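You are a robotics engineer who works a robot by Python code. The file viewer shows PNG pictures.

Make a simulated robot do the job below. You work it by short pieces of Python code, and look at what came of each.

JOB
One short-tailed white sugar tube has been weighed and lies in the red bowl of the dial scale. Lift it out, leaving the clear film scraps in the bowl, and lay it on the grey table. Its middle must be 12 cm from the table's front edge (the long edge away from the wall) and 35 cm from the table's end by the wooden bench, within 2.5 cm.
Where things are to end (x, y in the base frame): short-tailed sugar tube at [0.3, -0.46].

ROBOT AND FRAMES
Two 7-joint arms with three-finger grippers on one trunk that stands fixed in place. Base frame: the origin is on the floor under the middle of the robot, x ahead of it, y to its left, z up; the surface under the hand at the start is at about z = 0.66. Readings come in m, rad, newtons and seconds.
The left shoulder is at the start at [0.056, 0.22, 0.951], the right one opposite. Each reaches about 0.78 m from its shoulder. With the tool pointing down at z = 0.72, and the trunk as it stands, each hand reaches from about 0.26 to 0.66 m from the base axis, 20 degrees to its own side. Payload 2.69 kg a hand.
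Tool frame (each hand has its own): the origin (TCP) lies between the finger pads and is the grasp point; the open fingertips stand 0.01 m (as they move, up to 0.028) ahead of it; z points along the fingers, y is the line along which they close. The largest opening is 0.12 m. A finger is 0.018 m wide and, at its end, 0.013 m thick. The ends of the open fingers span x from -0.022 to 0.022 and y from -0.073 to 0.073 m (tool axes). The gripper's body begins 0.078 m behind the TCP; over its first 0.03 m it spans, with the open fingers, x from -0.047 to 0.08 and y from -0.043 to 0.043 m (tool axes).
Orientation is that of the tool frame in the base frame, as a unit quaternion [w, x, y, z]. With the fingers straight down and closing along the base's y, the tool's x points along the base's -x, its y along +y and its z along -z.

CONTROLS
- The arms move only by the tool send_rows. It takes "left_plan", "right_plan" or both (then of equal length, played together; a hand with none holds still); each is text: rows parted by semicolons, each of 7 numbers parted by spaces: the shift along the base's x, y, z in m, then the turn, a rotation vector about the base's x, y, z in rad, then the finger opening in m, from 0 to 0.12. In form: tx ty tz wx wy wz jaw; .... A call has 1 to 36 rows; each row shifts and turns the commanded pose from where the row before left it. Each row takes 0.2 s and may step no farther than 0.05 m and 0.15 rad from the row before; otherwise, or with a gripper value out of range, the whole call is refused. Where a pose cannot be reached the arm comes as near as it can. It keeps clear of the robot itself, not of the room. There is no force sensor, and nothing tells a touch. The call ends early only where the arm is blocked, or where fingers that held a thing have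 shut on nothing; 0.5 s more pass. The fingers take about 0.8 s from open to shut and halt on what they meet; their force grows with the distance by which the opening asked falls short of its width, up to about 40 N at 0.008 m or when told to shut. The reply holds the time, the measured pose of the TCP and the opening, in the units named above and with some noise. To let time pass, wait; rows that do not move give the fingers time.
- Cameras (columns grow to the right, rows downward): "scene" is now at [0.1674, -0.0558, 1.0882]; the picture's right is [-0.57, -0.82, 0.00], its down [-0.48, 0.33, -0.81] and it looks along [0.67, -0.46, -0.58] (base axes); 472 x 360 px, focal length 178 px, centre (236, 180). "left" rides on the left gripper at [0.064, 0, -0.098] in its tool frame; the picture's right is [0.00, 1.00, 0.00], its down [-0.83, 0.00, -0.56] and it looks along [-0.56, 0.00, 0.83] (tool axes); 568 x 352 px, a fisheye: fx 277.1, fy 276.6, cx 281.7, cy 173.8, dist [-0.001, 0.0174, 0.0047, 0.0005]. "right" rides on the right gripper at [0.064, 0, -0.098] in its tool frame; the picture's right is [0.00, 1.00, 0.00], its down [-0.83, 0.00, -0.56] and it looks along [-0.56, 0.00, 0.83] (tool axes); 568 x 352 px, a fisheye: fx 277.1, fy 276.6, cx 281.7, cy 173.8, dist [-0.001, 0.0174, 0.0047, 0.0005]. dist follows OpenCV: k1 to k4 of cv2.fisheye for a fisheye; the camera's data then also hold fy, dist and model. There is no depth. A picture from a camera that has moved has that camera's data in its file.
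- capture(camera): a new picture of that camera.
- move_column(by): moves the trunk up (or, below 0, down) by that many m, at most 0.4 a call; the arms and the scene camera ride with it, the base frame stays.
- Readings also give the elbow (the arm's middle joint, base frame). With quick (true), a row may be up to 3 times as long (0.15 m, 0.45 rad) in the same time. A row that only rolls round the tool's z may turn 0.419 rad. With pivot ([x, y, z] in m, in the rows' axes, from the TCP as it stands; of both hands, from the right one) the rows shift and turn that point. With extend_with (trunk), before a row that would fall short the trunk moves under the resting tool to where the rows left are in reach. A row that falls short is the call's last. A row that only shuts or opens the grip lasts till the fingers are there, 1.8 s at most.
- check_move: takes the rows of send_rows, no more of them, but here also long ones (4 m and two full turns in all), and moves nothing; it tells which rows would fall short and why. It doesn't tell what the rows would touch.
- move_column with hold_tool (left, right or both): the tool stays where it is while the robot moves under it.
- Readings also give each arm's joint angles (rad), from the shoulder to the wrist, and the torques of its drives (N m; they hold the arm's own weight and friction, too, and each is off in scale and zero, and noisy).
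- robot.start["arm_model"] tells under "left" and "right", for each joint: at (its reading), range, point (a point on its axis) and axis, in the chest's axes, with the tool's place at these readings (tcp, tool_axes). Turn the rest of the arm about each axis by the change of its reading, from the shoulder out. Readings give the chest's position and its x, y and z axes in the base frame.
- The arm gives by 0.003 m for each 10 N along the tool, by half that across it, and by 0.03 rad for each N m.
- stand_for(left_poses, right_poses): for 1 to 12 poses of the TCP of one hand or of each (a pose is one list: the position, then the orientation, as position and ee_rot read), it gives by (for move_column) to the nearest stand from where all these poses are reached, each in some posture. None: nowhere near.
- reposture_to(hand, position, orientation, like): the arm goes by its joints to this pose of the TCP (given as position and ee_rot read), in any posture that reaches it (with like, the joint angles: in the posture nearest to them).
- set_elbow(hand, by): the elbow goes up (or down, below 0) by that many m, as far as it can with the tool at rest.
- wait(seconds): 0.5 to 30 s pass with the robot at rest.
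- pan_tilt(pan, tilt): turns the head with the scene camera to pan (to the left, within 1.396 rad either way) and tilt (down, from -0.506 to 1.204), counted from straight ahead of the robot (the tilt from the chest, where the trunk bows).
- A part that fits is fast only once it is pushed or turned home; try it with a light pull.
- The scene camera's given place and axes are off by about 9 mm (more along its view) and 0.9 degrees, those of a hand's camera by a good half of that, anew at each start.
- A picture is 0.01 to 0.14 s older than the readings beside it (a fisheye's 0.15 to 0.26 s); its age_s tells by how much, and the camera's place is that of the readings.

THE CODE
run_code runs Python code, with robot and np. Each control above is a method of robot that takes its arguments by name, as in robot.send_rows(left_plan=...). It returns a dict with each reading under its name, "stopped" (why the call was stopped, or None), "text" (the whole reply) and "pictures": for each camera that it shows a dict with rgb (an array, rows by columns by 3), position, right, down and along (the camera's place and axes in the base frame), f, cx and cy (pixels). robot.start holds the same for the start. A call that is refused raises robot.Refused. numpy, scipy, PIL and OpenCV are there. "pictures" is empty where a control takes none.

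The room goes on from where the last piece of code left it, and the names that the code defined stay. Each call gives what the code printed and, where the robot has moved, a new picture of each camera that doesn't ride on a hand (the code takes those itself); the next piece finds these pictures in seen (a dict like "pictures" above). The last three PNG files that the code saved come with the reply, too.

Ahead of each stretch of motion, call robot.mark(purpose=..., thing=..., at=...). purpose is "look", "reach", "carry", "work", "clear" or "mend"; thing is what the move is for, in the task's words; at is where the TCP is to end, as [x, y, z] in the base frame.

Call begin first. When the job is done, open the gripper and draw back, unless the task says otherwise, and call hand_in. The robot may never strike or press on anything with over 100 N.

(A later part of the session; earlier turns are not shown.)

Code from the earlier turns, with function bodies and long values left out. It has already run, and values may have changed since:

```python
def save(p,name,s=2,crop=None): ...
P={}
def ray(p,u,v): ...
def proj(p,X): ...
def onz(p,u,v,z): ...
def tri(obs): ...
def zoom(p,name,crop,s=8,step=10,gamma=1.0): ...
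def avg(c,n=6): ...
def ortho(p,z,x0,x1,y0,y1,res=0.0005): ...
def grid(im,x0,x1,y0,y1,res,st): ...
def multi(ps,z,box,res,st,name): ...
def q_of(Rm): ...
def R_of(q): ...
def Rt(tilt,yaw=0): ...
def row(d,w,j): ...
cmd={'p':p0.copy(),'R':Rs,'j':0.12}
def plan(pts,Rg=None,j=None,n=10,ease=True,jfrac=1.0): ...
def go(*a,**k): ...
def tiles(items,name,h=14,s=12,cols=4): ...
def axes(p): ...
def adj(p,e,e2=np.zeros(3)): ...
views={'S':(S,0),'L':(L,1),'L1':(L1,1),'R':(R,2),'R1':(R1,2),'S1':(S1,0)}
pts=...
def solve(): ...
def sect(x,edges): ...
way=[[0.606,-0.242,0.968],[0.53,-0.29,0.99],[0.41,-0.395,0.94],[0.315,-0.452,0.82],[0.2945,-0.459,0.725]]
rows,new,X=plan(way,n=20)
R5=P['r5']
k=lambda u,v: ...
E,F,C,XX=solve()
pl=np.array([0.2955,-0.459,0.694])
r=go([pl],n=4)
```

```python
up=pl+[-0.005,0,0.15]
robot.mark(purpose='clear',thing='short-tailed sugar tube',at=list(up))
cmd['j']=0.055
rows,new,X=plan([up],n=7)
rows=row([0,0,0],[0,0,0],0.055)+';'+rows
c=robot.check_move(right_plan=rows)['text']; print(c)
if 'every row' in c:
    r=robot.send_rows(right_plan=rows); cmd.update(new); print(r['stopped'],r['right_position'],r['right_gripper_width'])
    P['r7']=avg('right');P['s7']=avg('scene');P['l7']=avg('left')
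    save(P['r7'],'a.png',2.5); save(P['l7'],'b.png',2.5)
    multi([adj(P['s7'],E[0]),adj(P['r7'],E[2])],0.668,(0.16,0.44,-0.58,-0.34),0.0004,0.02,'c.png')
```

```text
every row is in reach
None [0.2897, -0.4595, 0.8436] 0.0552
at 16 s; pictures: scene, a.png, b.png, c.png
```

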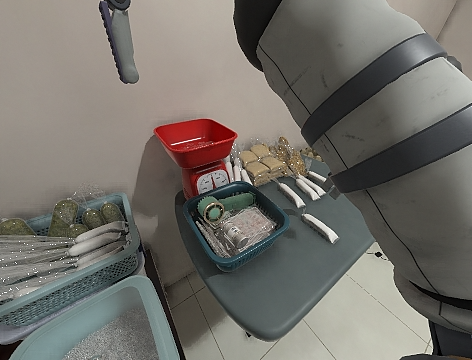

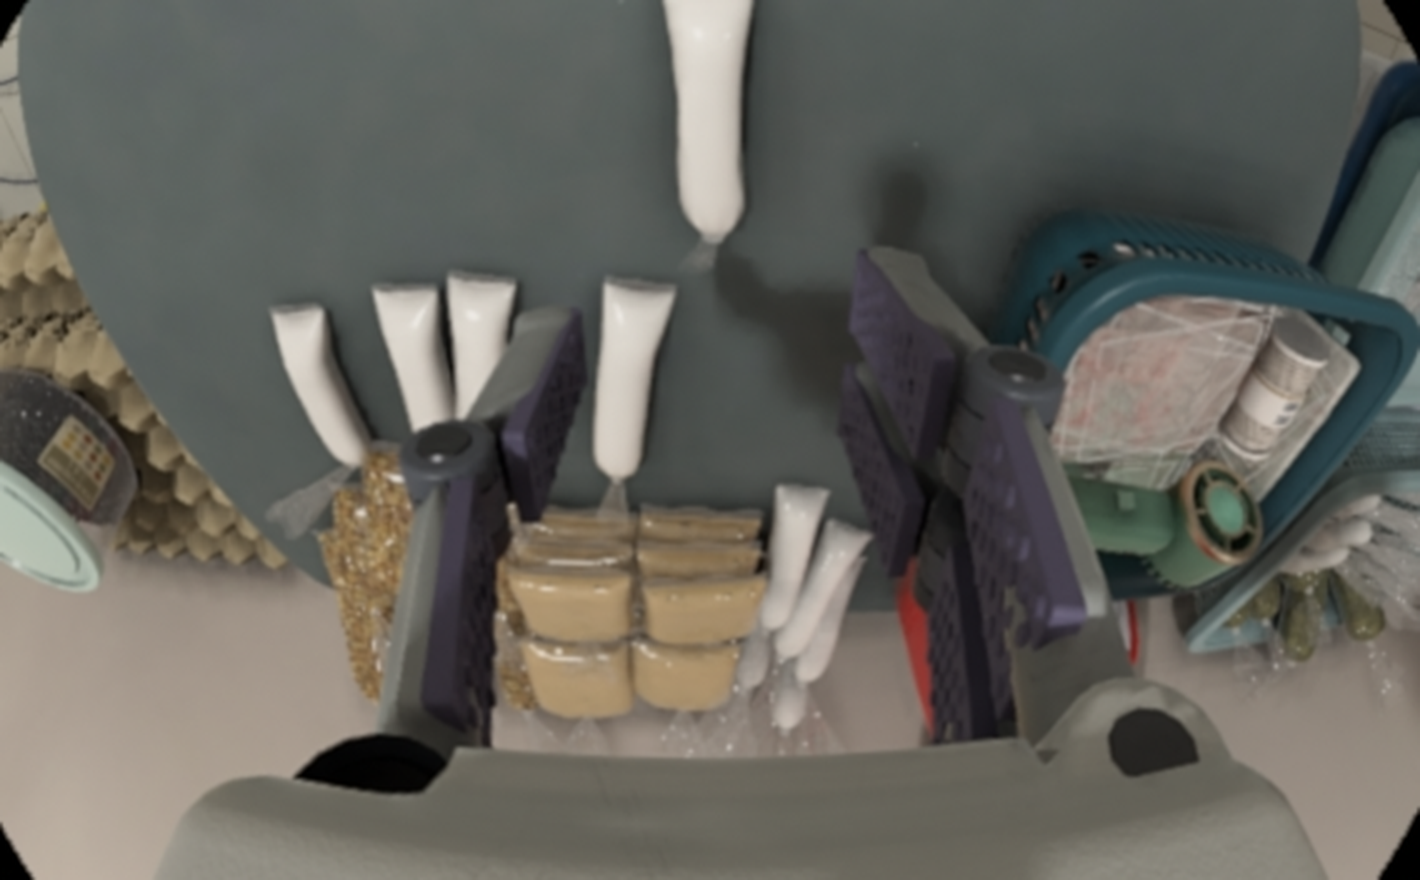

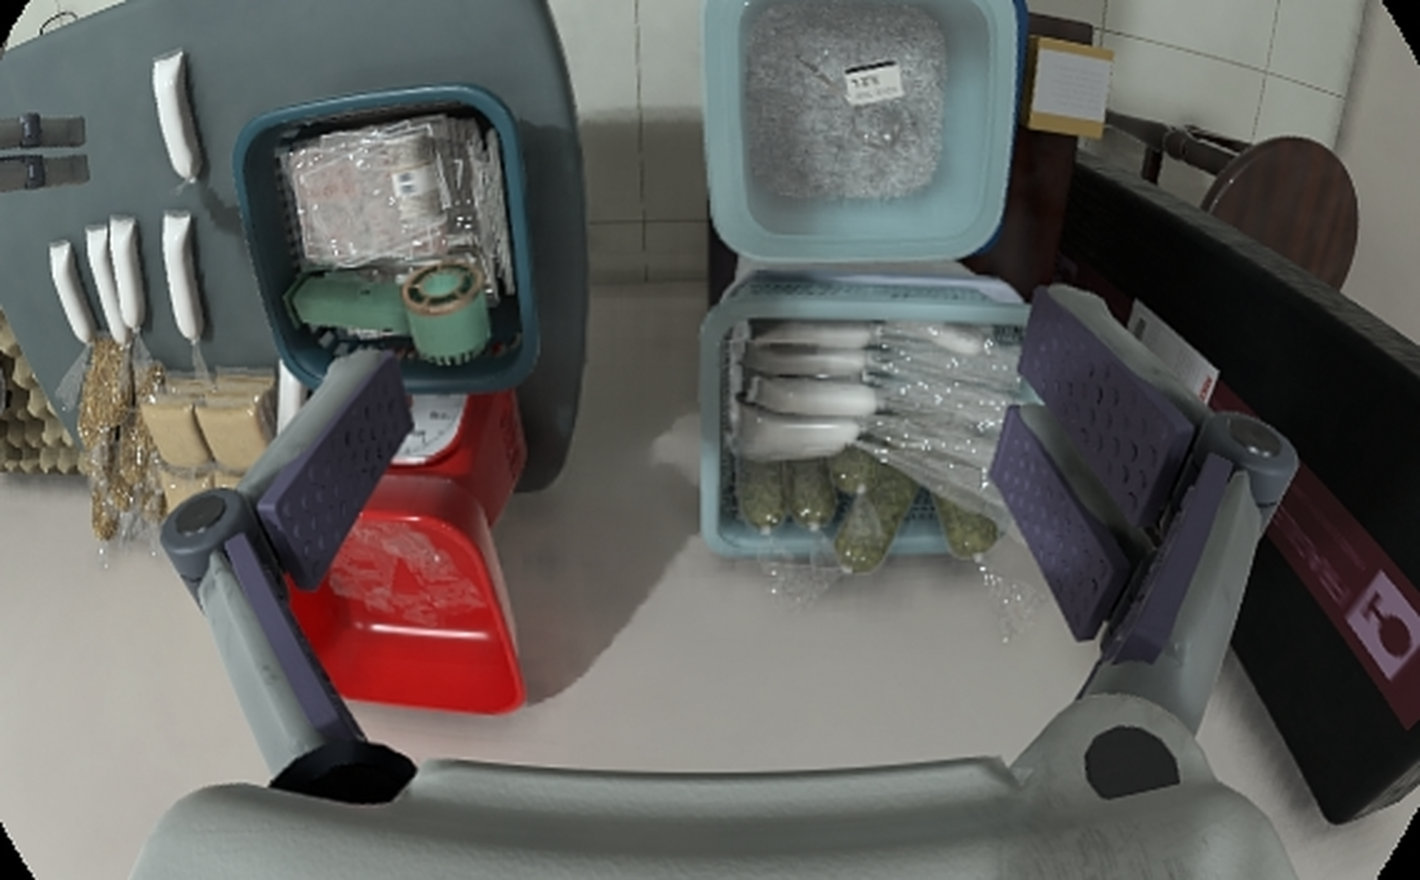

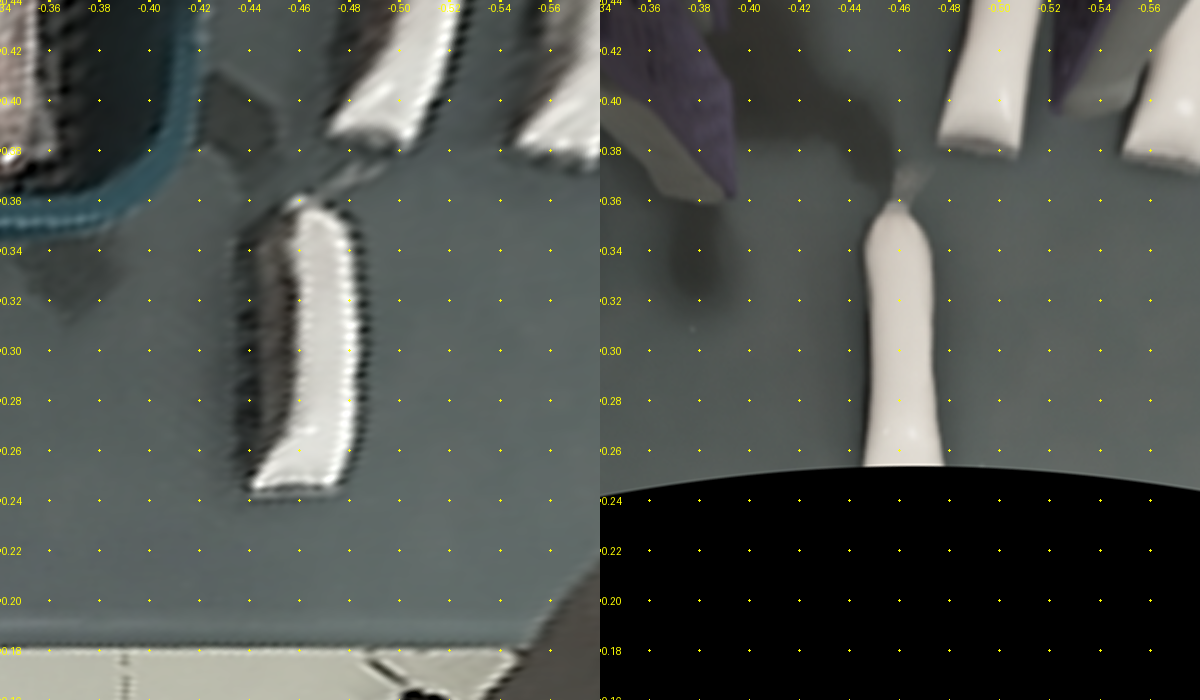

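Request:
hand_in()

```text
Handed in.
```

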